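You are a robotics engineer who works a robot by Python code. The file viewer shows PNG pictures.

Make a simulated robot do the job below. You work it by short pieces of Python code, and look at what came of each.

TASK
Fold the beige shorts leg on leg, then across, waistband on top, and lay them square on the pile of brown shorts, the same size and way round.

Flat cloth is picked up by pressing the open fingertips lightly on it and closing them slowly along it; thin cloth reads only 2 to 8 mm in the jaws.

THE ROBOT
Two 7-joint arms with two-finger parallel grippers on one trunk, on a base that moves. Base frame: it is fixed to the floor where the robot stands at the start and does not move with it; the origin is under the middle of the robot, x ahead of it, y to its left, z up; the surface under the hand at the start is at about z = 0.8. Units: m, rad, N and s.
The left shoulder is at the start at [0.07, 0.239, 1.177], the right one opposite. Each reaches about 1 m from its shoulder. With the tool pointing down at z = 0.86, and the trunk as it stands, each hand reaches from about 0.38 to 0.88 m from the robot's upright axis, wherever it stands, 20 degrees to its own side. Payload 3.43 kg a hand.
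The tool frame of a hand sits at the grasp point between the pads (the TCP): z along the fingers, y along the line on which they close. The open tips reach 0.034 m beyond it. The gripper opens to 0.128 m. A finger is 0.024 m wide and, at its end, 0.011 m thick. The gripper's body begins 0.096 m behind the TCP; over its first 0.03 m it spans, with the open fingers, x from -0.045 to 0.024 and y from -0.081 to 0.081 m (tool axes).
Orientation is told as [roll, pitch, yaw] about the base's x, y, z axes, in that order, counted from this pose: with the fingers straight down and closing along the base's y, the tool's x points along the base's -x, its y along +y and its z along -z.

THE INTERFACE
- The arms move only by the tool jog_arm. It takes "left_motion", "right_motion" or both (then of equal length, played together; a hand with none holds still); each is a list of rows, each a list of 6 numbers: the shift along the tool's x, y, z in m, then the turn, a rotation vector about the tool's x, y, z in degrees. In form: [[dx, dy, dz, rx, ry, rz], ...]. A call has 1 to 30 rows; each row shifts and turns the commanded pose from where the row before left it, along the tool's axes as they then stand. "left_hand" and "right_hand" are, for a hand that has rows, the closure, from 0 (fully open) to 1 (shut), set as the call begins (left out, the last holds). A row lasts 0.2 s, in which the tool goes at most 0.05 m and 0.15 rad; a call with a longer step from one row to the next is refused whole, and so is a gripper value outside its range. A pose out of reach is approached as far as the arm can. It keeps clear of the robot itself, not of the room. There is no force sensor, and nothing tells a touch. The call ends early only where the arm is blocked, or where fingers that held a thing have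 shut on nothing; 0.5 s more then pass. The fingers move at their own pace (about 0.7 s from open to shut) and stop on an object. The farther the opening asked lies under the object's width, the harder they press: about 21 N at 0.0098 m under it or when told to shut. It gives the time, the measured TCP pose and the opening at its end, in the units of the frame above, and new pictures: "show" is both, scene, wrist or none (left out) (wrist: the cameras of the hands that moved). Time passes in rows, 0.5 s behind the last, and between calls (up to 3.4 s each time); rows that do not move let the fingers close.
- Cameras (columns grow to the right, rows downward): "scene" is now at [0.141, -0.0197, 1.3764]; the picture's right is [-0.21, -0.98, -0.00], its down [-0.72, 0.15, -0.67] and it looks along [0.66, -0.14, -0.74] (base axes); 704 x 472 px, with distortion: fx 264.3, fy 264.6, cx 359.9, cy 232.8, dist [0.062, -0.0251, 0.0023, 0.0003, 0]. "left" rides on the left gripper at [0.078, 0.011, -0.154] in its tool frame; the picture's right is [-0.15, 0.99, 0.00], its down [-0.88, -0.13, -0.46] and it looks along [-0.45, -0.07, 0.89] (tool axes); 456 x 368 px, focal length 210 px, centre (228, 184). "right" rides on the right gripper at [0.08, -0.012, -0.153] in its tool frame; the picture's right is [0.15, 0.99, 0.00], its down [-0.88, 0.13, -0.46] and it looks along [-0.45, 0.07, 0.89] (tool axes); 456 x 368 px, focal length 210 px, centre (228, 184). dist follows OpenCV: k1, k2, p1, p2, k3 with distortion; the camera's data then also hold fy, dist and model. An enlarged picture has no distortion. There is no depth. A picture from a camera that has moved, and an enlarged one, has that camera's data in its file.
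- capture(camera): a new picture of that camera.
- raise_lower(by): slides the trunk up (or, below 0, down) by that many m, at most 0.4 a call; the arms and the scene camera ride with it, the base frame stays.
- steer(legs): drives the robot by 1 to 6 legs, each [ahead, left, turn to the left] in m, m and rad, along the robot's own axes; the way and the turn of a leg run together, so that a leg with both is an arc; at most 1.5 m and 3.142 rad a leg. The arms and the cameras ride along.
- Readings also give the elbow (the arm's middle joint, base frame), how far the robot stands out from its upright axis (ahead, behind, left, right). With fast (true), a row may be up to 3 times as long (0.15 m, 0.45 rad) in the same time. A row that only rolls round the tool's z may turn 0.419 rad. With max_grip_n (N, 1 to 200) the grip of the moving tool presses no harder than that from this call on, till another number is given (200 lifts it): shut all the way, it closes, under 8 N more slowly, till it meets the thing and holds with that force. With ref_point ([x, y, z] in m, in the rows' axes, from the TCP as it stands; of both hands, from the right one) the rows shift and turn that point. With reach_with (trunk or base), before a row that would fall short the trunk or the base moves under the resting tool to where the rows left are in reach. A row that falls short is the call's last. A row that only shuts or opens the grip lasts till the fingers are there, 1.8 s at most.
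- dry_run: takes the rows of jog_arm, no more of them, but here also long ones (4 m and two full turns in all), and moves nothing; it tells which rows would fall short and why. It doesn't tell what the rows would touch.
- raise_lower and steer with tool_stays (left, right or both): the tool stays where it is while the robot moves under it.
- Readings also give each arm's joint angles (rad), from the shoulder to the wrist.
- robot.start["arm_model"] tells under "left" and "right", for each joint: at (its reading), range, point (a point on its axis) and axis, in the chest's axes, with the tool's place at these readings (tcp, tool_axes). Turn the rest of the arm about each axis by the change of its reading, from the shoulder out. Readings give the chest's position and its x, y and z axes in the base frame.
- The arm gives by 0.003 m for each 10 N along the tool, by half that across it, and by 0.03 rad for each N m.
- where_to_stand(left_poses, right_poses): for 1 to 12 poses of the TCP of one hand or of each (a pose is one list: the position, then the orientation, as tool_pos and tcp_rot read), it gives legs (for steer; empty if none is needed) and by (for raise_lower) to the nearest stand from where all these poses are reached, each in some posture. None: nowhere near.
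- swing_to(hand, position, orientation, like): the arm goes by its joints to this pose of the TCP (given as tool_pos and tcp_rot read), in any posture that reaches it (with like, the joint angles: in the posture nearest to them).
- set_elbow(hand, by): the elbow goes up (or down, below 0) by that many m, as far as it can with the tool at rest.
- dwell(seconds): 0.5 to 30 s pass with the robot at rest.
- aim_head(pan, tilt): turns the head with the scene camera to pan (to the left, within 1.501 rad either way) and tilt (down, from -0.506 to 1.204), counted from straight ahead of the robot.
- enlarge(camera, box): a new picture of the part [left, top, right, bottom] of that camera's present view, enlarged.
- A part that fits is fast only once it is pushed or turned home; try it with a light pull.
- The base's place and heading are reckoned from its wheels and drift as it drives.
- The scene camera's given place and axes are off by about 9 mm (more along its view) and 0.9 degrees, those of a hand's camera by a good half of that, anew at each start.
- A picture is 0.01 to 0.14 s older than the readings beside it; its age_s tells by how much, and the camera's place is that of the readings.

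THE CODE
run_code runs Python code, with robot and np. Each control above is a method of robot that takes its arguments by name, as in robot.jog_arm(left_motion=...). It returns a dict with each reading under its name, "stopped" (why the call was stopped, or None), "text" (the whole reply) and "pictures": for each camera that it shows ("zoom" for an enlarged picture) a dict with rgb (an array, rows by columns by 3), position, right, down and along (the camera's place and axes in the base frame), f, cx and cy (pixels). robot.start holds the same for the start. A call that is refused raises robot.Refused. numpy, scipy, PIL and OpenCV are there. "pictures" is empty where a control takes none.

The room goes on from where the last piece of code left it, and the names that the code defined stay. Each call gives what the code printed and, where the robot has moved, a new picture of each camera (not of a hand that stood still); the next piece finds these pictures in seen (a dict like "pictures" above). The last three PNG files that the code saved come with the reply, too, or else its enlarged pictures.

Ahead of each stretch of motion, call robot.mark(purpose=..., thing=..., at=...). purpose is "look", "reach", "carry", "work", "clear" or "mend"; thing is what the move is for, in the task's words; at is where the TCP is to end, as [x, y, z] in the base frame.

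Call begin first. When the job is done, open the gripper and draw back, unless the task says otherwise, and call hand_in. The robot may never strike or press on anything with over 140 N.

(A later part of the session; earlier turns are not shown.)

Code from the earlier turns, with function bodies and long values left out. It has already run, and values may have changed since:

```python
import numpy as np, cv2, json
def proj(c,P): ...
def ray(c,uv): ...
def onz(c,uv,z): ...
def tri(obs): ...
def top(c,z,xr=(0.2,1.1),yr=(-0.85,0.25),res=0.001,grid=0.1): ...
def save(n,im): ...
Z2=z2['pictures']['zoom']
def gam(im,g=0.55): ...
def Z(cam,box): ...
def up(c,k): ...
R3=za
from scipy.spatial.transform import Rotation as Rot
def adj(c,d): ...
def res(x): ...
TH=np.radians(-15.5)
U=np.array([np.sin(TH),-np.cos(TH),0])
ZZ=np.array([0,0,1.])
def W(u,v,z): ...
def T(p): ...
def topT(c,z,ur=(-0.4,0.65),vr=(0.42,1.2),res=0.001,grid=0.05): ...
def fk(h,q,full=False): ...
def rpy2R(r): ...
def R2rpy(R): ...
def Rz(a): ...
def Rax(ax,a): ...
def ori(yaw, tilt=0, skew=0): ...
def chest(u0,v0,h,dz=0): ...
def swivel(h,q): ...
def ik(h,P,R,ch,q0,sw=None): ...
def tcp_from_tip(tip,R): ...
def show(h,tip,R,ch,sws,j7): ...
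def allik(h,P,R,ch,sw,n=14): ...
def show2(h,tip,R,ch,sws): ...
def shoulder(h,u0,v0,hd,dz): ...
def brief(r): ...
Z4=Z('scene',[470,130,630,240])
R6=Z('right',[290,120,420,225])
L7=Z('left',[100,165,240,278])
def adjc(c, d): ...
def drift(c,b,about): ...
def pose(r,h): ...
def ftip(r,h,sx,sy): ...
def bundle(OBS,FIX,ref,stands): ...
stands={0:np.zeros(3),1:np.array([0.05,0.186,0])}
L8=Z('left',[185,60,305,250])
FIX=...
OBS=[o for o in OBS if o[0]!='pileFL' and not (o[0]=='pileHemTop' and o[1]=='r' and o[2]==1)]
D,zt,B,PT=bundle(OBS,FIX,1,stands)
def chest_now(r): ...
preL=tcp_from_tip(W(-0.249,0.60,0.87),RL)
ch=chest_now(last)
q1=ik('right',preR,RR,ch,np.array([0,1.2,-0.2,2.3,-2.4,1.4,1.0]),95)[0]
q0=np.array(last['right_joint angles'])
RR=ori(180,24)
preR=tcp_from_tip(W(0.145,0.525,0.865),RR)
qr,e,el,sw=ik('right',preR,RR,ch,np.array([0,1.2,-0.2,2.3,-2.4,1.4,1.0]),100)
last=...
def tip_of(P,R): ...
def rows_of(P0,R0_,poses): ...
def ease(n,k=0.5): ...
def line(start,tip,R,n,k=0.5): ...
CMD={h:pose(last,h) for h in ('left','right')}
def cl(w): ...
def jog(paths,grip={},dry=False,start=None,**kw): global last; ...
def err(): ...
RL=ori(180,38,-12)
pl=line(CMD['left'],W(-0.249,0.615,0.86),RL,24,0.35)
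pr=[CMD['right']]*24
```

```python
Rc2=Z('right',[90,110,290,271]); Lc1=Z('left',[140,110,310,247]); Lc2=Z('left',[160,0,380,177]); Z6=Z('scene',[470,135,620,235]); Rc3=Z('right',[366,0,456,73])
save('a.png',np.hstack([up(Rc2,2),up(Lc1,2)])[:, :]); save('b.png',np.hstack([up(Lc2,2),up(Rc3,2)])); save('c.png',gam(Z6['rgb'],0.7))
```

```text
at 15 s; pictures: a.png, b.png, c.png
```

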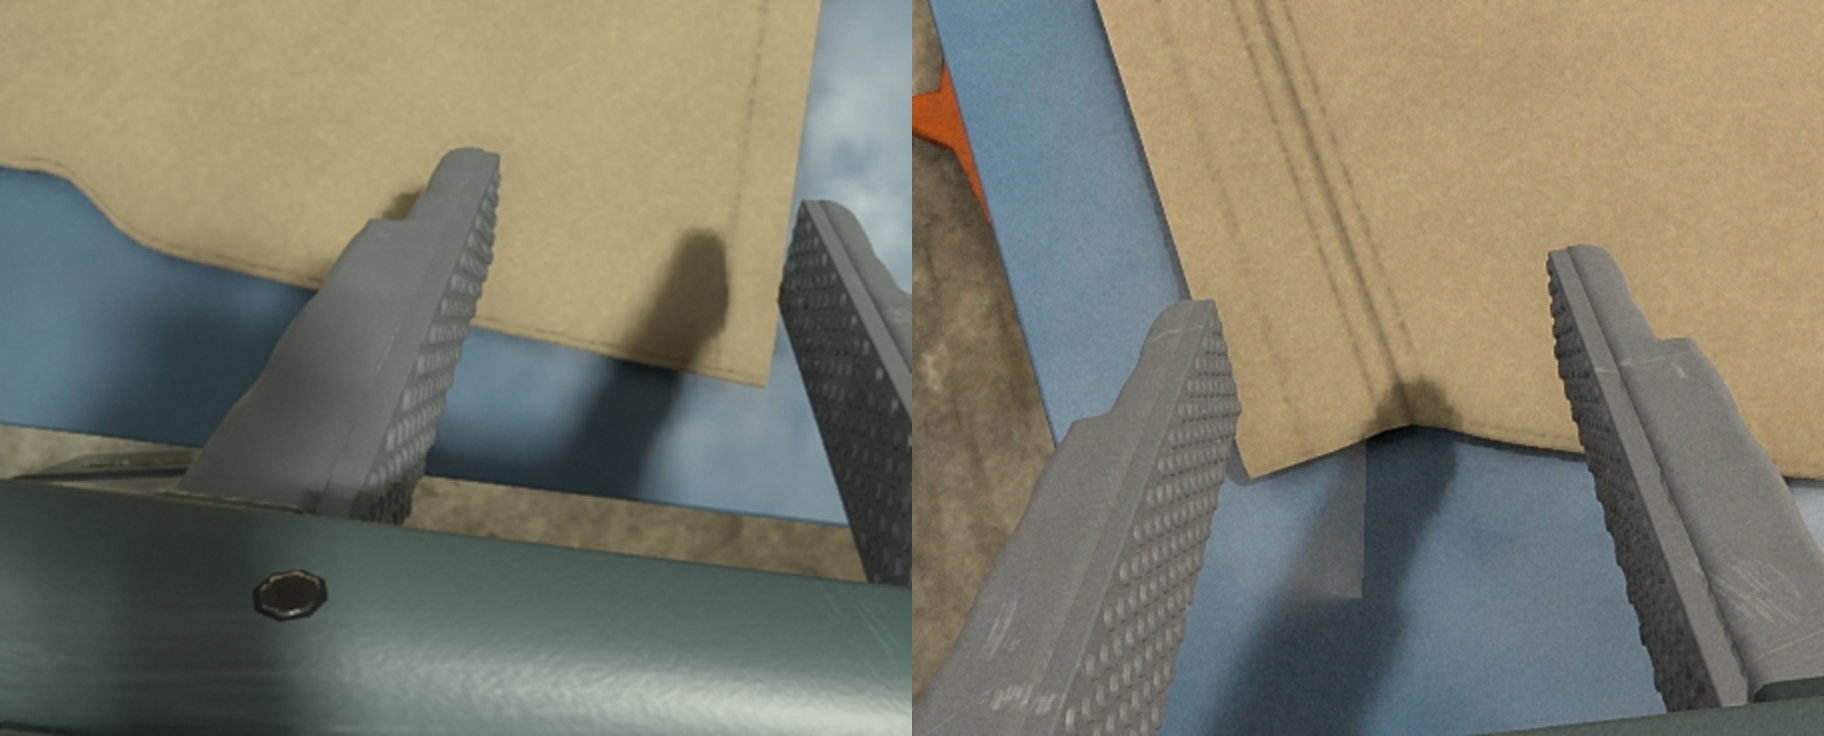

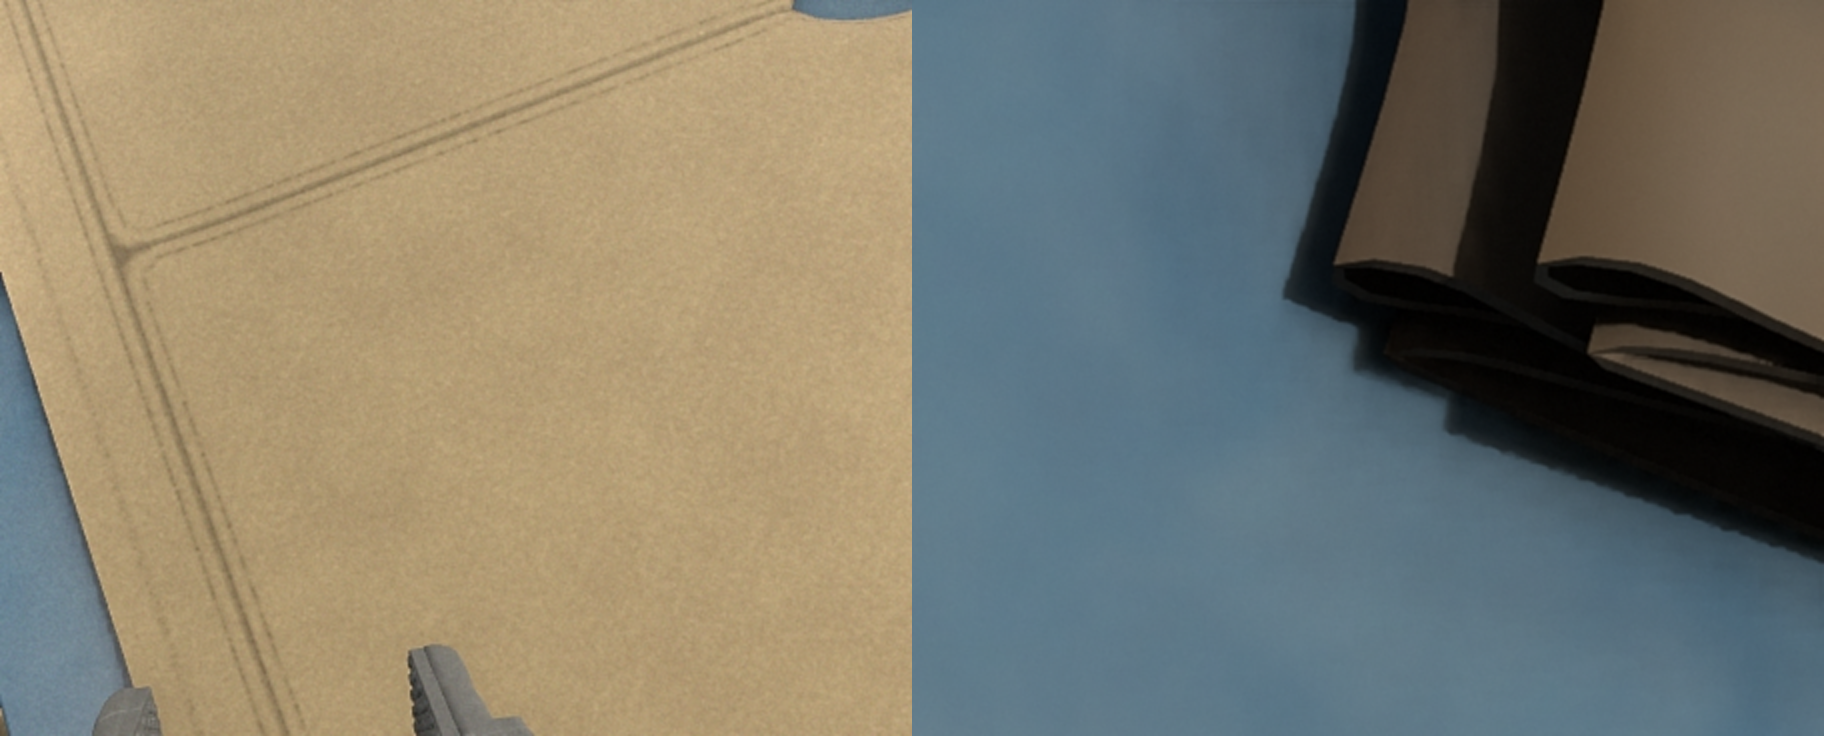

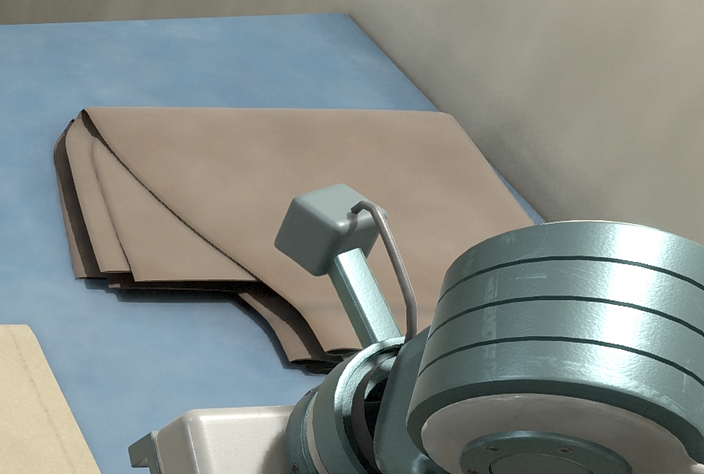

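```python
OBS+=[('hemNo','r',1,Rc2,(766/2,387/2)),('notch','r',1,Rc2,(62/2,177/2)),('waistN','l',1,Lc1,((1250-912)/2,479/2)),('seamT','l',1,Lc2,(121/2,253/2)),('crotch','l',1,Lc2,(792/2,4/2)),
      ('pileNL','r',1,Rc3,((1540-912)/2,265/2)),('pileHemTop','s',1,Z6,(134,280)),('pileFL','s',1,Z6,(84,108)),('pileFL','s',0,Z2,(140,100)),('pileFR','s',1,Z6,(449,112)),('pileFR','s',0,Z2,(477,122)),('tabFR','s',1,Z6,(348,13))]
FIX+=[('r',Rc2,ftip(last,'right',1,-1),(499/2,154/2)),('r',Rc2,ftip(last,'right',1,1),(802/2,201/2)),('l',Lc1,ftip(last,'left',1,-1),((1214-912)/2,300/2)),('l',Lc1,ftip(last,'left',1,1),((1549-912)/2,252/2))]
D,zt,B,PT=bundle(OBS,FIX,1,stands)
for n,c,p,uv in FIX[-4:]: print(n,proj(adjc(c,D[n]),p)-uv)
```

```text
cost 34.2 n 193 zt 0.7967 +- 0.0015 {'s': array([ 0.0015, -0.0125, -0.0069, -0.0177, -0.0077,  0.0138]), 'l': array([-0.0006, -0.0037, -0.0082,  0.001 , -0.0025,  0.0022]), 'r': array([-0.0038,  0.0077,  0.0052, -0.0051,  0.0044, -0.0042])} {0: array([-0.0005, -0.0006,  0.0018]), 1: array([0., 0., 0.])}
   crotch [-0.0017  0.8091  0.7999]
   hemFi [0.1854 0.8422 0.8003]
   hemFo [0.1892 1.1286 0.8008]
   hemNi [0.1869 0.7732 0.8002]
   hemNo [0.188  0.4909 0.8017]
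   notch [-0.0041  0.5205  0.8001]
   pileFL [0.2939 0.9888 0.8246]
   pileFR [0.5724 0.9693 0.822 ]
   pileHemTop [0.262  0.7939 0.8175]
   pileNL [0.3523 0.7133 0.8237]
   pileNR [0.5455 0.6962 0.8219]
   seamT [-0.2513  0.8082  0.8012]
   tabFL [-0.3395  1.1615  0.7967]
   tabFR [0.6001 1.1611 0.7967]
   tabNL [-0.3374  0.452   0.7964]
   waistF [-0.2983  1.0154  0.8009]
   waistN [-0.2931  0.6075  0.8038]
r [3.4376 0.5322]
r [ 0.0324 -0.7762]
l [ 4.8379 -2.6262]
l [ 1.3093 -1.9374]
at 15 s; pictures: none, as the robot has not moved
```

```python
RR=ori(180,30); RL=ori(180,38,-12)
gR=W(0.143,0.519,0.804); gL=W(-0.247,0.626,0.8055)
paths={'right':line(CMD['right'],gR,RR,7,0.9),'left':line(CMD['left'],gL,RL,7,0.9)}
if jog(paths,dry=True):
    robot.mark(purpose='reach',thing='beige shorts, near corners',at=[float(x) for x in paths['right'][-1][0]])
    jog(paths); brief(last); err()
```

```text
dry: every row is in reach
stopped: None clock 16.4
  left tcpT [-0.2518  0.6037  0.8367] tipT [-0.2474  0.6242  0.81  ] rot [ -0.2  38.2 152.1] grip 0.0604 elbT [-0.609  0.378  0.99 ] q [1.096, 0.321, -1.445, 1.969, -2.62, 1.459, 1.19]
  right tcpT [0.1429 0.5021 0.8373] tipT [0.143  0.5193 0.808 ] rot [  0.1  30.5 164.6] grip 0.0604 elbT [0.431 0.205 1.054] q [-0.077, 1.306, -0.267, 2.484, -2.492, 1.351, 1.164]
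  base uv [-0.1926 -0.0001] h 9.66 out [0.65, 0.3, 0.41, 0.73] chest [0.0549, 0.1855, 1.1762]
  err left [-0.4 -1.8  4.5] mm [ 0.24  0.09 -0.27] deg
  err right [-0.   0.3  4. ] mm [ 0.48 -0.1   0.05] deg
at 16 s; pictures: scene, right, left
```

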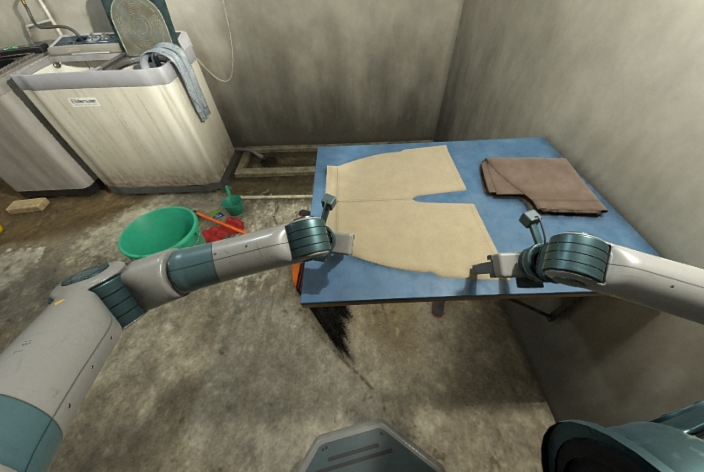

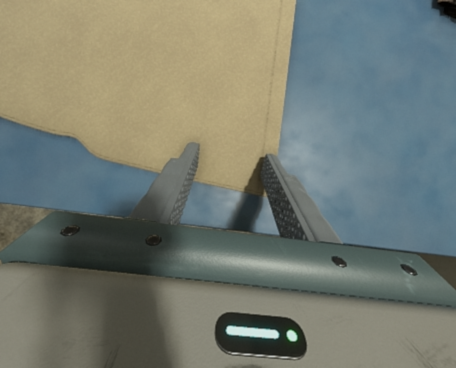

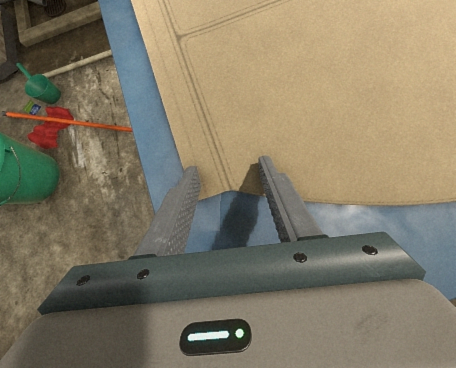

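```python
def shift(h,d,n=2):
    P,R=CMD[h]; return [(P+d*(i+1)/n,R) for i in range(n)]
inR=-U; inL=Rz(-12)@U
robot.mark(purpose='work',thing='beige shorts, pinch the near corners',at=[float(x) for x in CMD['right'][0]+inR*0.028])
jog({'right':shift('right',inR*0.007+ZZ*0.0015,1),'left':shift('left',inL*0.007+ZZ*0.002,1)}); err()
for w in (0.045,0.030):
    jog({'right':shift('right',inR*0.007),'left':shift('left',inL*0.007)},{'left':w,'right':w}); err(); print(last['left_grip_width'],last['right_grip_width'],last['clock'])
a=Z('right',[150,100,310,229]); b=Z('left',[150,110,310,239])
save('a.png',np.hstack([up(b,1.5),up(a,1.5)]))
```

```text
err left [-0.4 -0.8  2.7] mm [ 0.13  0.11 -0.27] deg
  err right [ 1.1 -0.1  2.6] mm [ 0.31  0.1  -0.06] deg
  err left [-1.2 -0.7  2.7] mm [ 0.26  0.17 -0.15] deg
  err right [-0.4 -0.7  2.5] mm [ 0.19 -0.1  -0.06] deg
0.0451 0.0433 18.9
  err left [-0.8 -0.4  2.7] mm [0.26 0.18 0.08] deg
  err right [ 1.1 -0.3  2.8] mm [ 0.42  0.25 -0.03] deg
0.0279 0.03 19.7
at 20 s; pictures: scene, right, left, a.png
```

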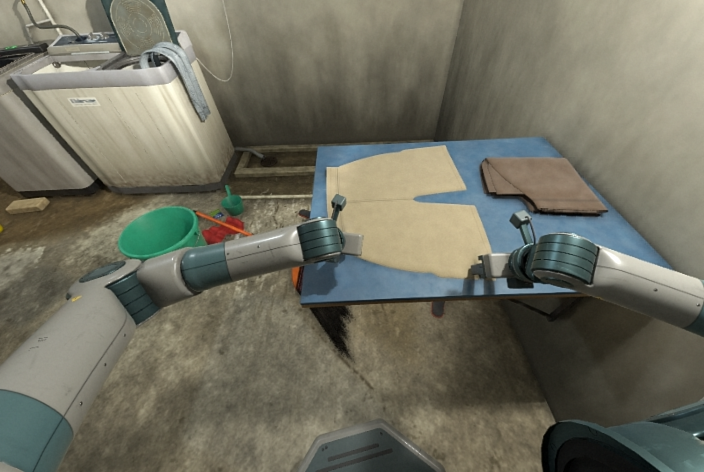

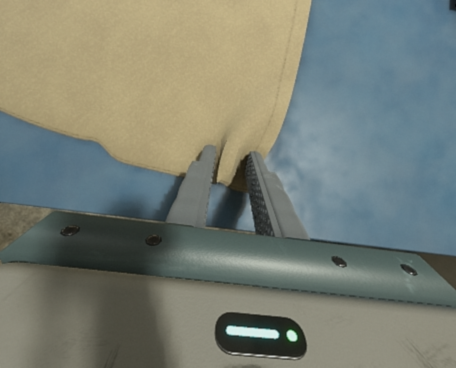

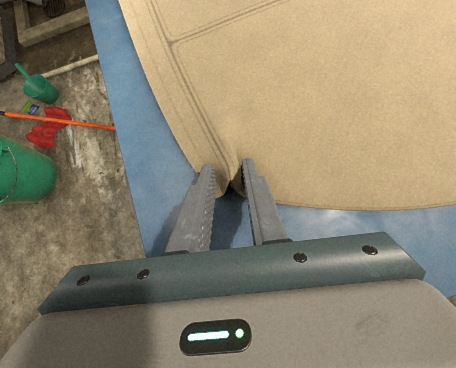

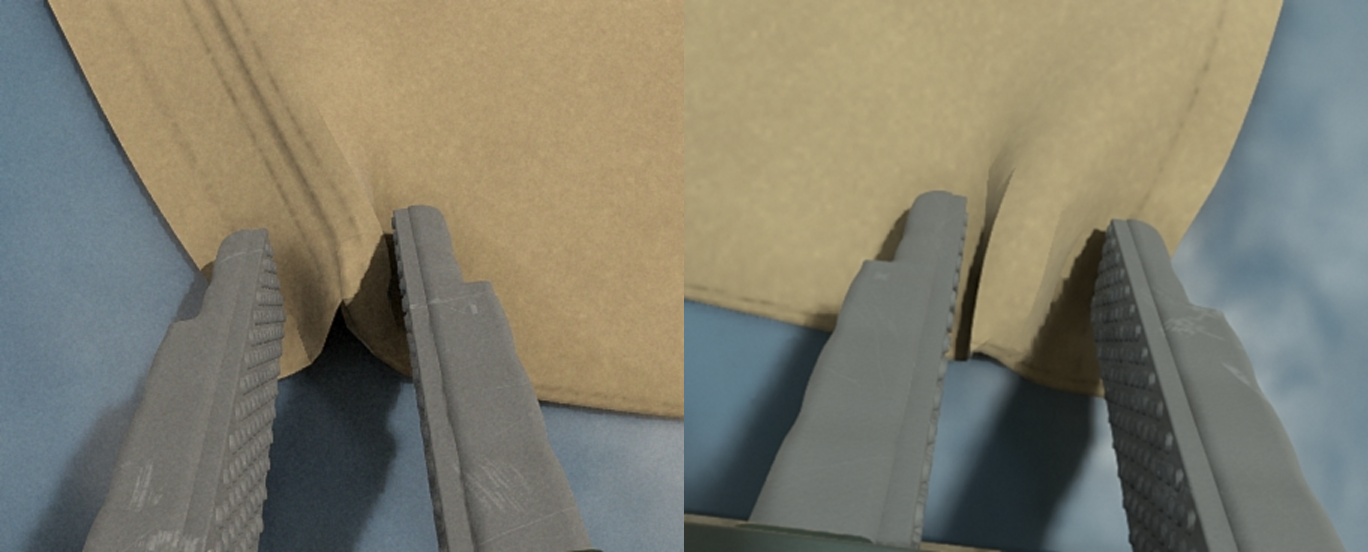

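```python
jog({'right':shift('right',inR*0.005),'left':shift('left',inL*0.005)},{'left':0.015,'right':0.015}); err(); print(last['left_grip_width'],last['right_grip_width'],last['clock'])
jog({'right':shift('right',ZZ*0.0005),'left':shift('left',ZZ*0.0005)},{'left':0.0,'right':0.0}); err(); brief(last)
a=Z('right',[150,100,310,229]); b=Z('left',[150,110,310,239])
save('a.png',np.hstack([up(b,1.5),up(a,1.5)]))
```

```text
err left [-0.4 -0.4  2.7] mm [0.28 0.26 0.15] deg
  err right [ 0.8 -0.   2.7] mm [ 0.08 -0.   -0.12] deg
0.0132 0.0161 20.6
  err left [-0.1 -0.6  2.4] mm [ 0.34 -0.26  0.17] deg
  err right [-0.   0.2  2.3] mm [ 0.31  0.35 -0.2 ] deg
stopped: None clock 26.0
  left tcpT [-0.2261  0.5994  0.837 ] tipT [-0.2217  0.62    0.8104] rot [  0.2  38.4 152.8] grip 0.0073 elbT [-0.586  0.384  0.984] q [1.087, 0.264, -1.447, 1.955, -2.642, 1.496, 1.22]
  right tcpT [0.1171 0.5021 0.8377] tipT [0.117  0.5192 0.8083] rot [ -0.4  30.3 164.1] grip 0.0065 elbT [0.411 0.217 1.01 ] q [0.04, 1.194, -0.333, 2.51, -2.505, 1.485, 1.143]
  base uv [-0.1926 -0.0001] h 9.66 out [0.63, 0.3, 0.38, 0.72] chest [0.0556, 0.185, 1.1758]
at 26 s; pictures: scene, right, left, a.png
```

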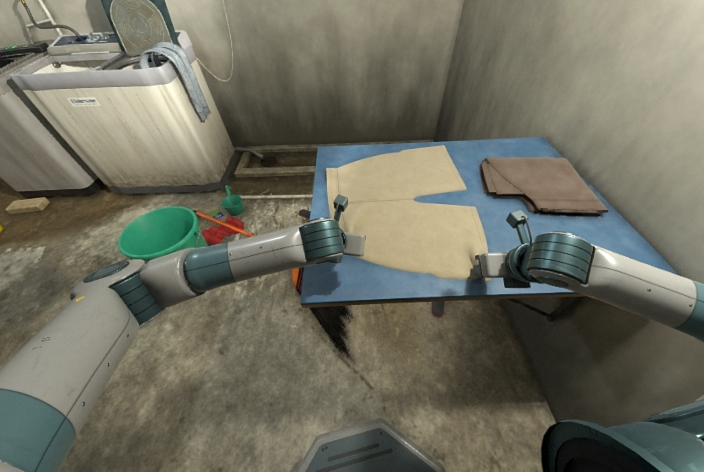

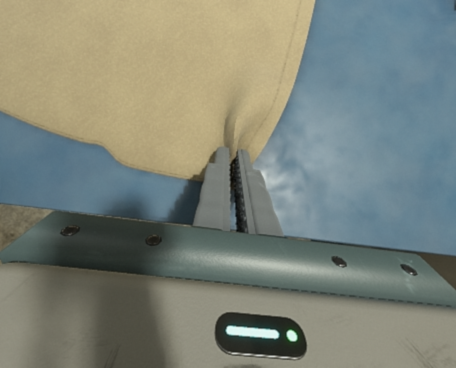

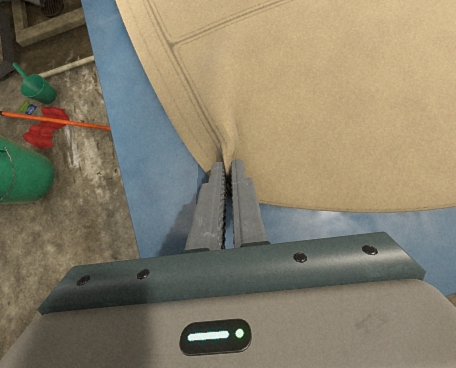

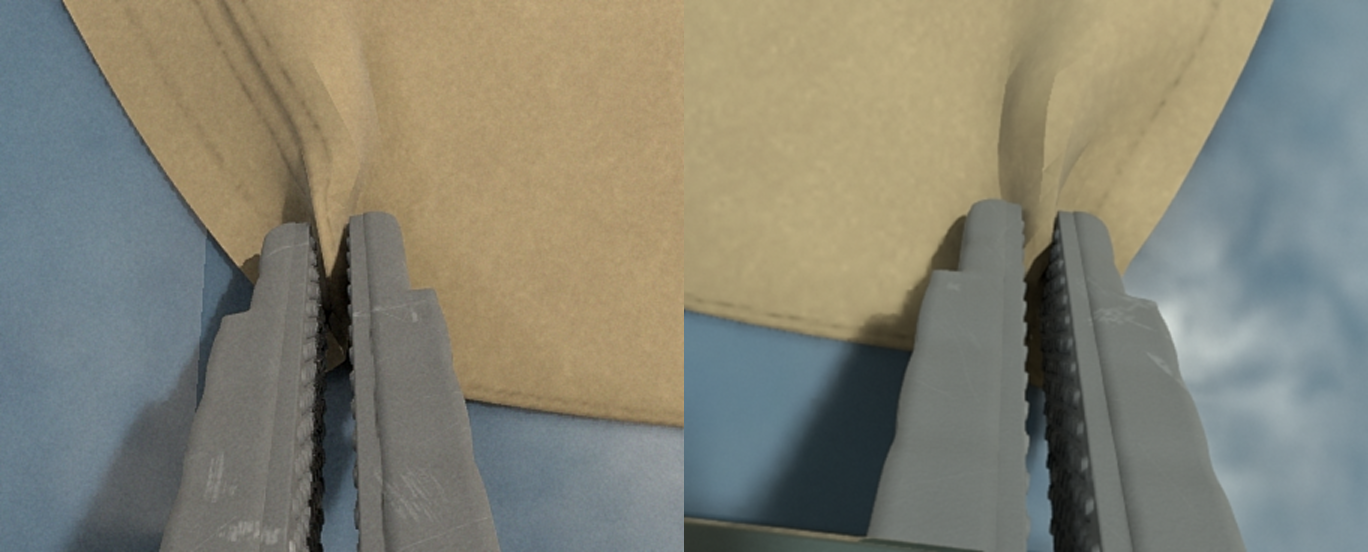

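```python
VC=0.809
def arc(phi,p=1.45):
    c,s=np.cos(phi),np.sin(phi); r=(abs(c)**p+abs(s)**p)**(-1/p); return -r*c,r*s
def foldpose(h,f):
    # f: 0 at the grasp, 0.5 on top, 1 on the far leg
    a,b=arc(np.pi*f)
    if h=='right':
        Rr=VC-0.519; tip=W(0.117,VC+a*Rr,0.806+b*Rr*0.88); R=ori(180,np.interp(f,[0,0.5,1],[30,17,-4]))
    else:
        Rr=VC-0.6206; tip=W(-0.2216,VC+a*Rr,0.808+b*Rr*0.88); R=ori(180,np.interp(f,[0,0.5,1],[38,22,-4]),np.interp(f,[0,1],[-12,10]))
    return tcp_from_tip(tip,R),R
fs=0.5*ease(18,0.7)
paths={h:[foldpose(h,f) for f in fs] for h in ('left','right')}
if jog(paths,dry=True):
    robot.mark(purpose='work',thing='fold the beige shorts leg on leg',at=[float(x) for x in paths['right'][-1][0]])
    jog(paths); brief(last); err()
    a=Z('scene',[270,60,570,300]); save('a.png',up(a,1.5))
```

```text
dry: every row is in reach
stopped: None clock 30.2
  left tcpT [-0.2221  0.7958  1.0062] tipT [-0.2219  0.8086  0.9747] rot [  0.1  22.1 163.5] grip 0.007 elbT [-0.448  0.458  1.152] q [1.491, -0.089, -1.204, 0.974, -2.135, 1.553, 0.785]
  right tcpT [0.1191 0.7985 1.094 ] tipT [0.119  0.8084 1.0615] rot [ -0.1  17.1 164.4] grip 0.0061 elbT [0.275 0.464 1.171] q [1.503, 0.846, -1.011, 1.377, -1.915, 1.812, 0.586]
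  base uv [-0.1926 -0.0001] h 9.66 out [0.81, 0.3, 0.3, 0.63] chest [0.0589, 0.184, 1.1736]
  err left [-0.3 -0.4  0.9] mm [ 0.11 -0.11 -0.02] deg
  err right [ 2.  -0.6  0.3] mm [ 0.07  0.11 -0.08] deg
at 31 s; pictures: scene, right, left, a.png
```

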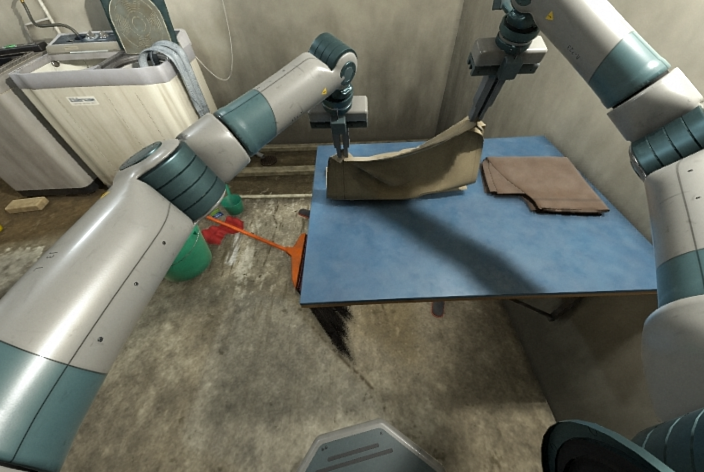

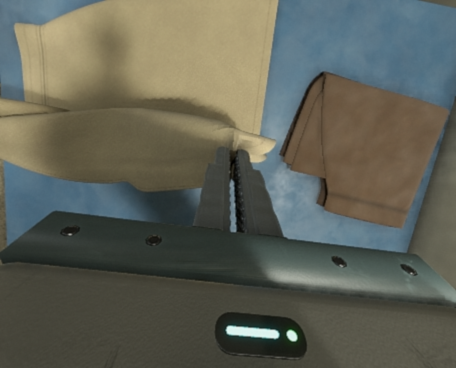

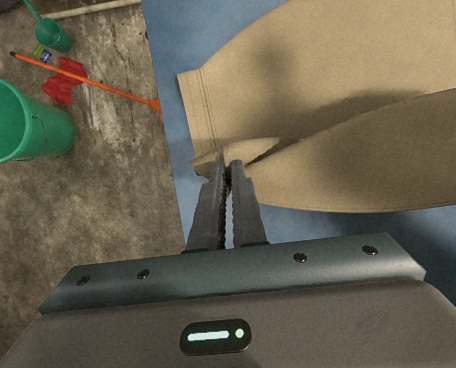

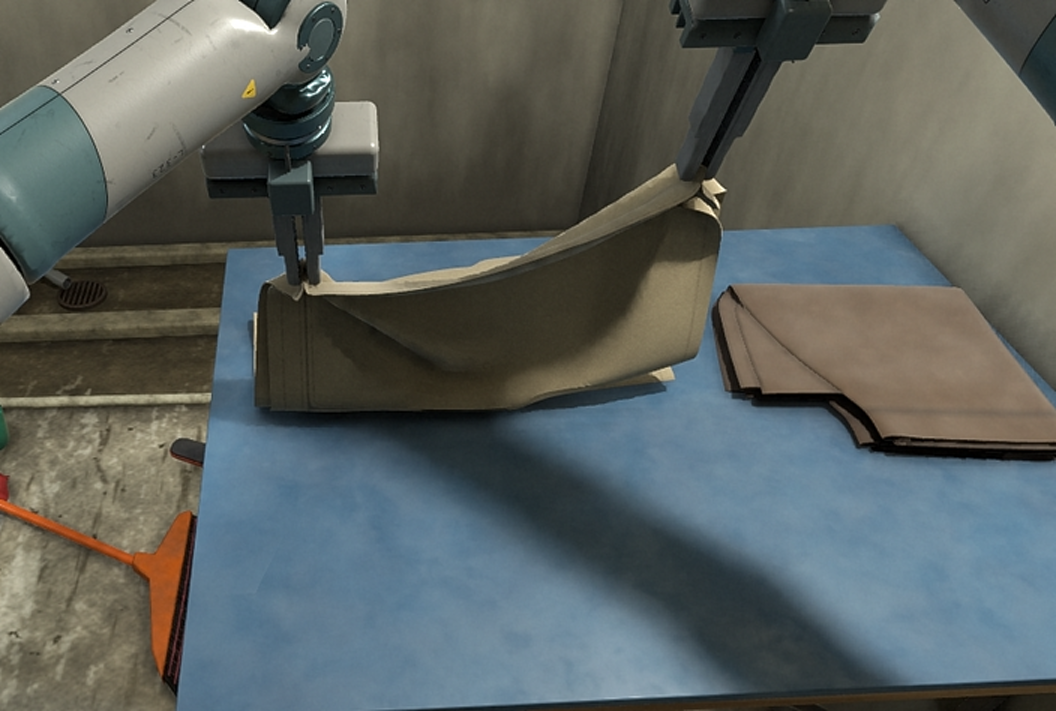

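```python
Rp=Z('right',[270,60,456,235]); Rq=Z('right',[0,0,290,234]); Zp=Z('scene',[470,135,620,235]); Lq=Z('left',[160,0,456,239])
save('b.png',gam(up(Rp,2),0.7))
def leg(u1,v1,h1):
    b=last['robot x, y, heading']; d=W(u1,v1,0)-np.array([b[0],b[1],0]); turn=np.radians(h1)+TH-b[2]
    dl=Rot.from_rotvec([0,0,-(b[2]+turn/2)]).as_matrix()@d
    if abs(turn)>1e-3: dl*=(turn/2)/np.sin(turn/2)
    return [float(dl[0]),float(dl[1]),float(turn)]
lg=leg(0.022,0.267,15); print(lg)
before={h:pose(last,h) for h in CMD}
robot.mark(purpose='work',thing='fold the beige shorts leg on leg',at=[float(x) for x in CMD['right'][0]])
last=robot.steer(legs=[lg],tool_stays='both'); brief(last); err()
```

```text
[0.21517321293109387, -0.26675546321551935, 0.09327335374002833]
stopped: None clock 38.7
  left tcpT [-0.2238  0.7962  1.0065] tipT [-0.2236  0.809   0.975 ] rot [  0.2  22.  164.1] grip 0.007 elbT [-0.514  0.586  1.098] q [1.321, 0.527, -1.107, 2.143, -1.96, 1.831, 1.159]
  right tcpT [0.1172 0.8018 1.0938] tipT [0.1169 0.8116 1.0613] rot [ -0.5  16.8 164.5] grip 0.0061 elbT [0.424 0.788 1.186] q [1.541, 0.801, -1.033, 2.33, -1.531, 2.012, 1.737]
  base uv [0.0199 0.2655] h 15.67 out [0.6, 0.3, 0.51, 0.61] chest [0.2614, -0.093, 1.1784]
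  err left [-2.  -0.   1.2] mm [-0.   -0.21  0.51] deg
  err right [-0.1  2.6  0.1] mm [-0.21  0.49  0.15] deg
at 39 s; pictures: scene, right, b.png
```

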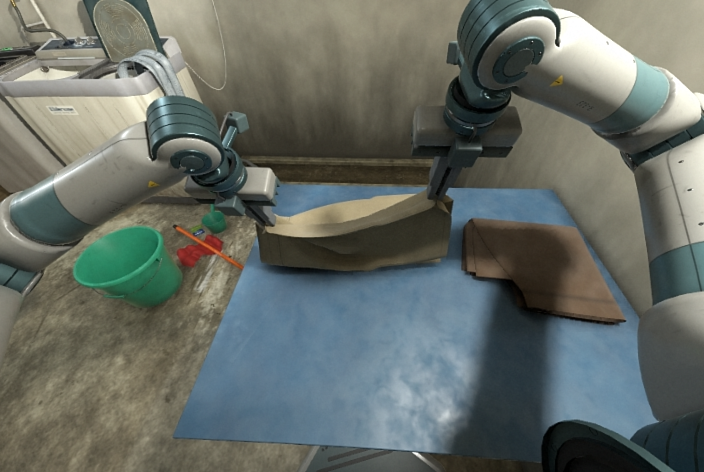

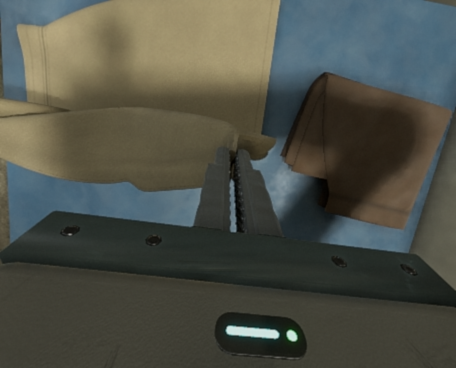

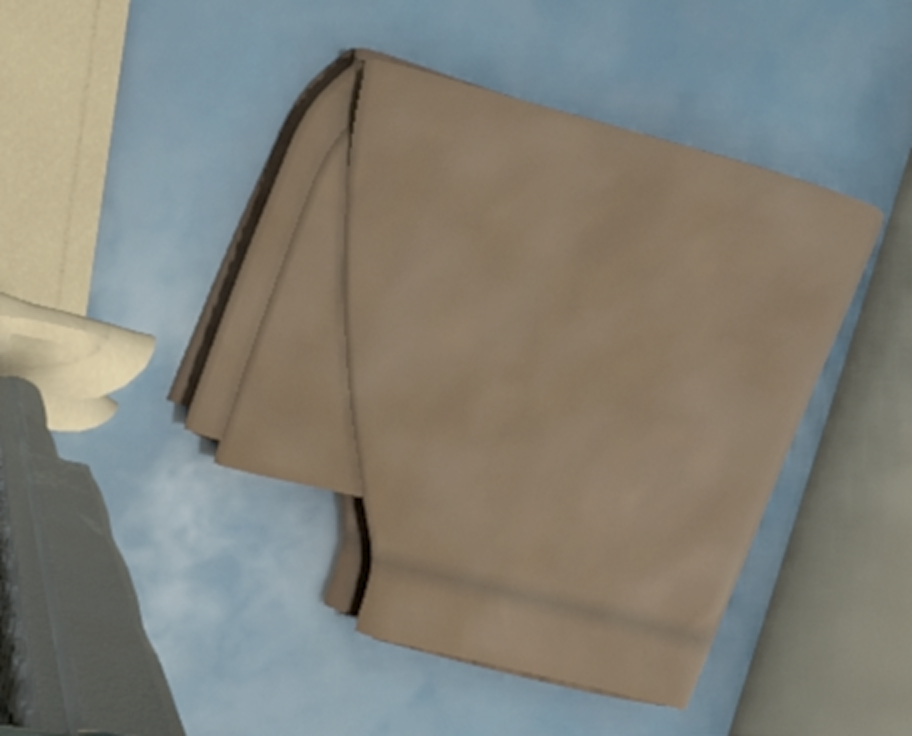

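```python
CMD={h:pose(last,h) for h in CMD}
def cap(n): return robot.capture(camera=n)['pictures'][n]
cL=cap('left'); cR=cap('right'); cS=cap('scene')
a=topT(adjc(cL,D['l']),0.801,ur=(-0.36,0.26),vr=(0.7,1.2),res=0.0008); b=topT(adjc(cR,D['r']),0.801,ur=(-0.36,0.26),vr=(0.7,1.2),res=0.0008)
save('a.png',np.hstack([a,b]))
Z7=Z('scene',[230,160,480,290]); save('b.png',gam(up(Z7,1.5),0.7))
Z8=Z('scene',[445,180,645,340])
save('c.png',gam(Z8['rgb'],0.7))
```

```text
at 39 s; pictures: a.png, b.png, c.png
```

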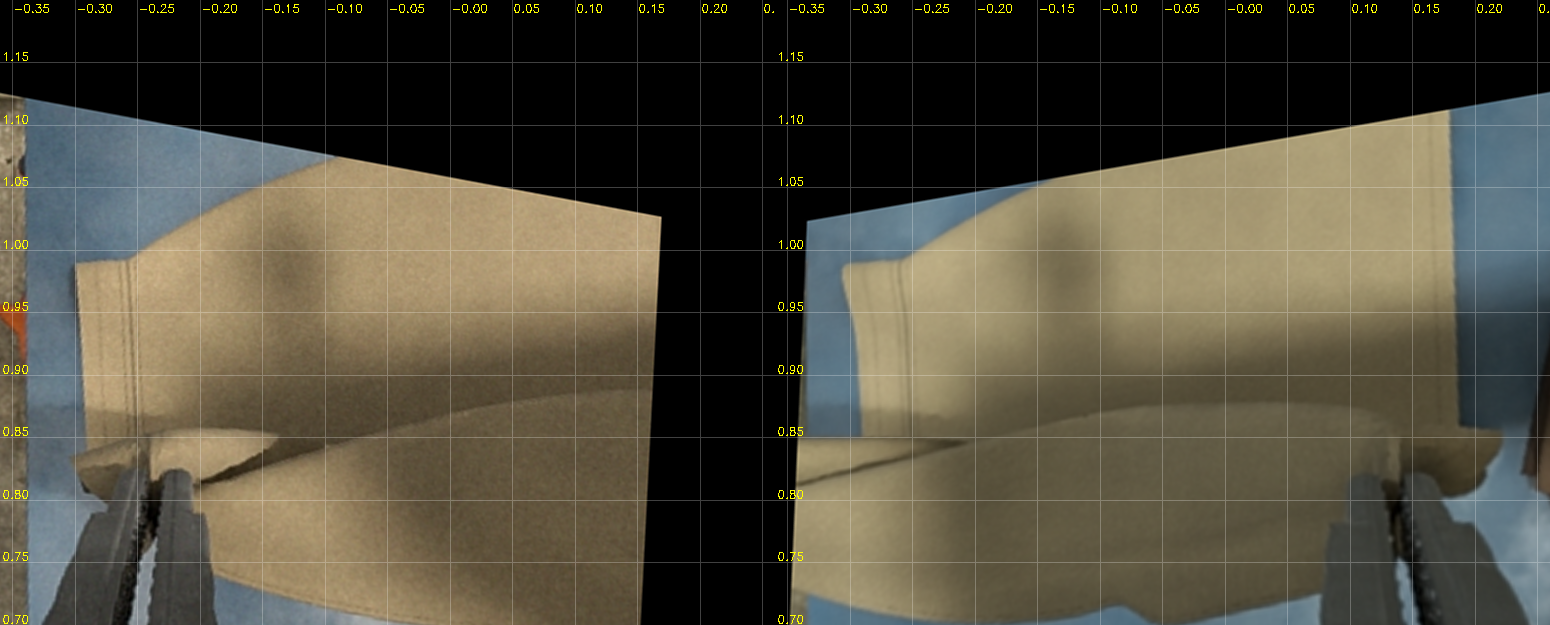

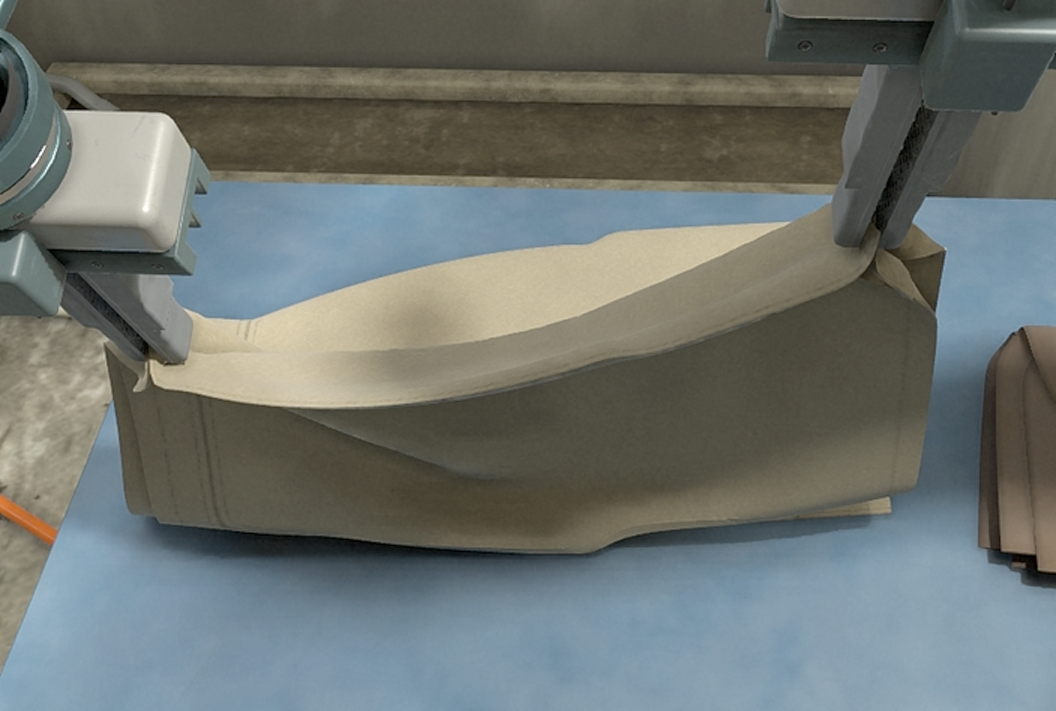

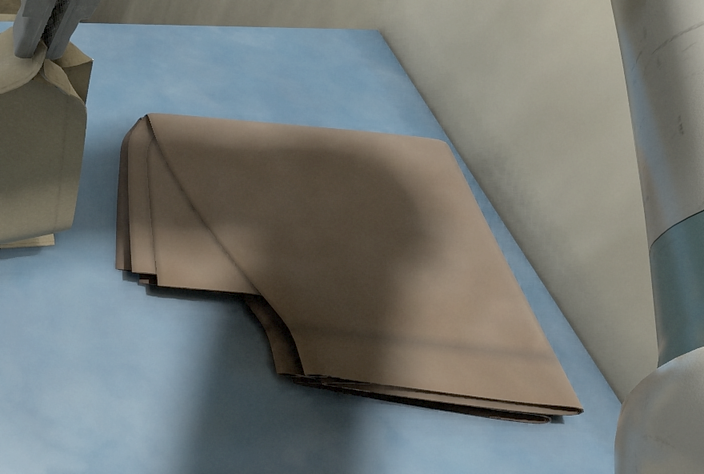

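```python
stands[2]=np.array([0.2614,-0.093,0])
OBS+=[('pileFL','r',1,Rp,(360/2,54/2)),('pileFR','r',1,Rp,(881/2,210/2)),('pileNR','r',1,Rp,(684/2,708/2)),('pileNL','r',1,Rp,(358/2,629/2)),('pileHemTop','r',1,Rp,(216/2,463/2)),
 ('pileFL','s',2,Z8,(148,113)),('pileFR','s',2,Z8,(447,141)),('pileNR','s',2,Z8,(583,410)),('pileNL','s',2,Z8,(303,374)),('pileHemTop','s',2,Z8,(157,285)),('tabFR','s',2,Z8,(380,30)),('tabNL','s',2,cS,(173,437))]
D,zt,B,PT=bundle(OBS,FIX,2,stands)
c=adjc(Z7,D['s'])
for n,uv in dict(notchF=(590,245),waistband=(258,319),crotch=(592,553),hemFi=(891,512),foldW=(160,524)).items(): print(n,T(onz(c,np.array(uv)/1.5,0.802)))
paths={'left':line(CMD['left'],W(-0.223,0.897,0.885),ori(180,-5,4),11,0.8),'right':line(CMD['right'],W(0.112,0.992,0.925),ori(180,-4,2),11,0.8)}
if jog(paths,dry=True):
    jog(paths); brief(last); err()
    Z7=Z('scene',[230,160,480,290]); save('b.png',gam(up(Z7,1.5),0.7))
```

```text
cost 41.0 n 220 zt 0.7965 +- 0.0013 {'s': array([ 0.0013, -0.0124, -0.0067, -0.0177, -0.0071,  0.0139]), 'l': array([-0.0005, -0.0036, -0.0083,  0.001 , -0.003 ,  0.0026]), 'r': array([-0.0038,  0.0079,  0.005 , -0.0043,  0.004 , -0.0042])} {0: array([-0.0008,  0.0003,  0.0025]), 1: array([-0.0003,  0.001 ,  0.0006]), 2: array([0., 0., 0.])}
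   crotch [-0.0027  0.8086  0.7997]
   hemFi [0.1845 0.8417 0.8002]
   hemFo [0.1882 1.1282 0.8006]
   hemNi [0.186  0.7726 0.8001]
   hemNo [0.187  0.4904 0.8015]
   notch [-0.0052  0.5199  0.8001]
   pileFL [0.2933 0.9898 0.8236]
   pileFR [0.5647 0.9608 0.8273]
   pileHemTop [0.2607 0.7927 0.818 ]
   pileNL [0.3532 0.7152 0.8212]
   pileNR [0.5449 0.6959 0.822 ]
   seamT [-0.2524  0.8077  0.801 ]
   tabFL [-0.3405  1.1607  0.7965]
   tabFR [0.5997 1.1617 0.7964]
   tabNL [-0.3385  0.4512  0.7962]
   waistF [-0.2993  1.0146  0.8007]
   waistN [-0.2942  0.6069  0.8034]
notchF [-0.012   1.0863  0.802 ]
waistband [-0.2543  0.9944  0.802 ]
crotch [-0.0016  0.8021  0.802 ]
hemFi [0.1858 0.8416 0.802 ]
foldW [-0.2751  0.8107  0.802 ]
dry: every row is in reach
stopped: None clock 41.8
  left tcpT [-0.2232  0.8992  0.9187] tipT [-0.223   0.8964  0.8848] rot [  0.1  -4.9 168.6] grip 0.007 elbT [-0.43   0.649  1.112] q [1.391, 0.29, -1.316, 1.356, -1.723, 1.782, 0.838]
  right tcpT [0.1122 0.9941 0.9591] tipT [0.1123 0.9918 0.9252] rot [  0.   -4.  166.3] grip 0.0061 elbT [0.384 0.806 1.163] q [1.513, 0.709, -1.417, 1.477, -1.571, 1.717, 1.011]
  base uv [0.0198 0.2653] h 15.67 out [0.78, 0.3, 0.41, 0.57] chest [0.2624, -0.0932, 1.178]
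  err left [ 0.  -0.6 -0.2] mm [ 0.14 -0.1   0.13] deg
  err right [ 0.3 -0.2  0.2] mm [-0.01 -0.   -0.17] deg
at 42 s; pictures: scene, right, left, b.png
```

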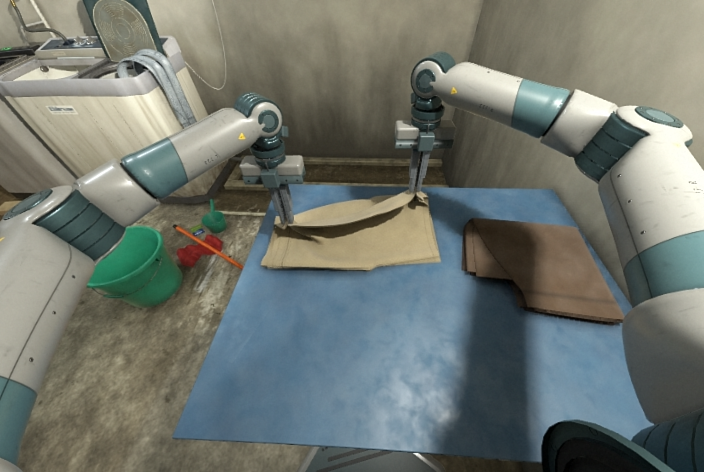

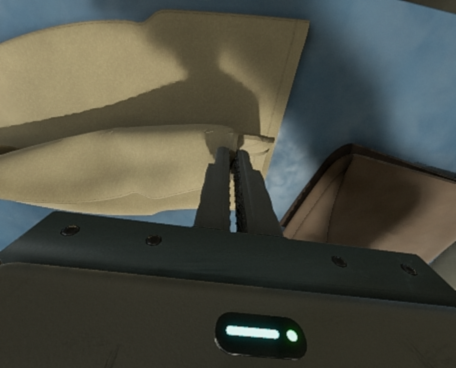

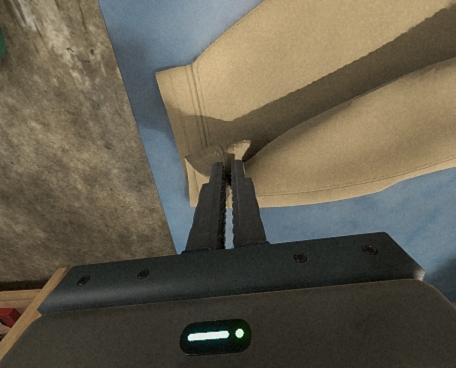

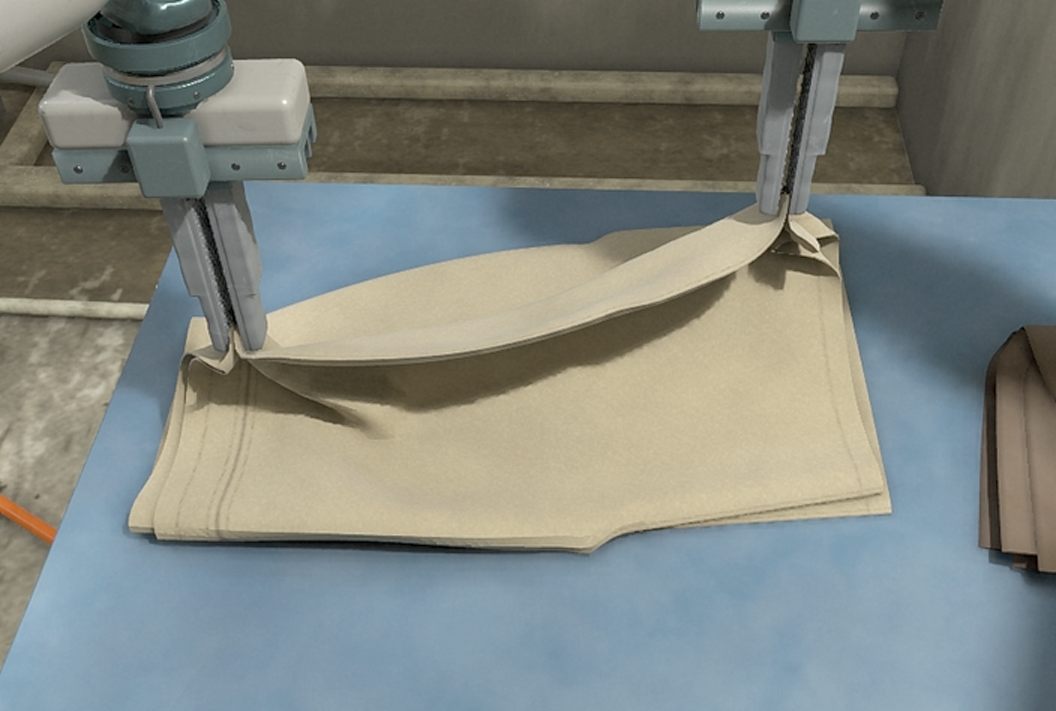

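```python
paths={'left':line(CMD['left'],W(-0.225,0.922,0.842),ori(180,-20,6),7,0.8),'right':line(CMD['right'],W(0.112,1.030,0.848),ori(180,-22,3),7,0.8)}
if jog(paths,dry=True):
    robot.mark(purpose='work',thing='fold the beige shorts leg on leg',at=[float(x) for x in paths['right'][-1][0]])
    jog(paths); brief(last); err()
    Z7=Z('scene',[240,170,460,285]); save('b.png',gam(up(Z7,2),0.8))
    a=Z('left',[110,70,330,247]); b=Z('right',[120,60,340,237]); save('a.png',np.hstack([up(a,1.6),up(b,1.6)]))
```

```text
dry: every row is in reach
stopped: None clock 44.0
  left tcpT [-0.2265  0.933   0.8742] tipT [-0.2252  0.9216  0.8422] rot [  0.1 -19.8 170.5] grip 0.0069 elbT [-0.337  0.685  1.116] q [1.41, 0.061, -1.424, 0.749, -1.609, 1.841, 0.532]
  right tcpT [0.1116 1.0427 0.8793] tipT [0.1124 1.0301 0.8478] rot [  0.3 -21.9 167.3] grip 0.0061 elbT [0.268 0.829 1.128] q [1.431, 0.433, -1.47, 0.757, -1.494, 1.831, 0.565]
  base uv [0.0198 0.2653] h 15.67 out [0.87, 0.3, 0.31, 0.46] chest [0.2627, -0.0931, 1.1801]
  err left [-0.2 -0.4  0.2] mm [ 0.19 -0.09  0.05] deg
  err right [ 0.4  0.1 -0.2] mm [ 0.13 -0.26 -0.09] deg
at 44 s; pictures: scene, right, left, b.png, a.png
```

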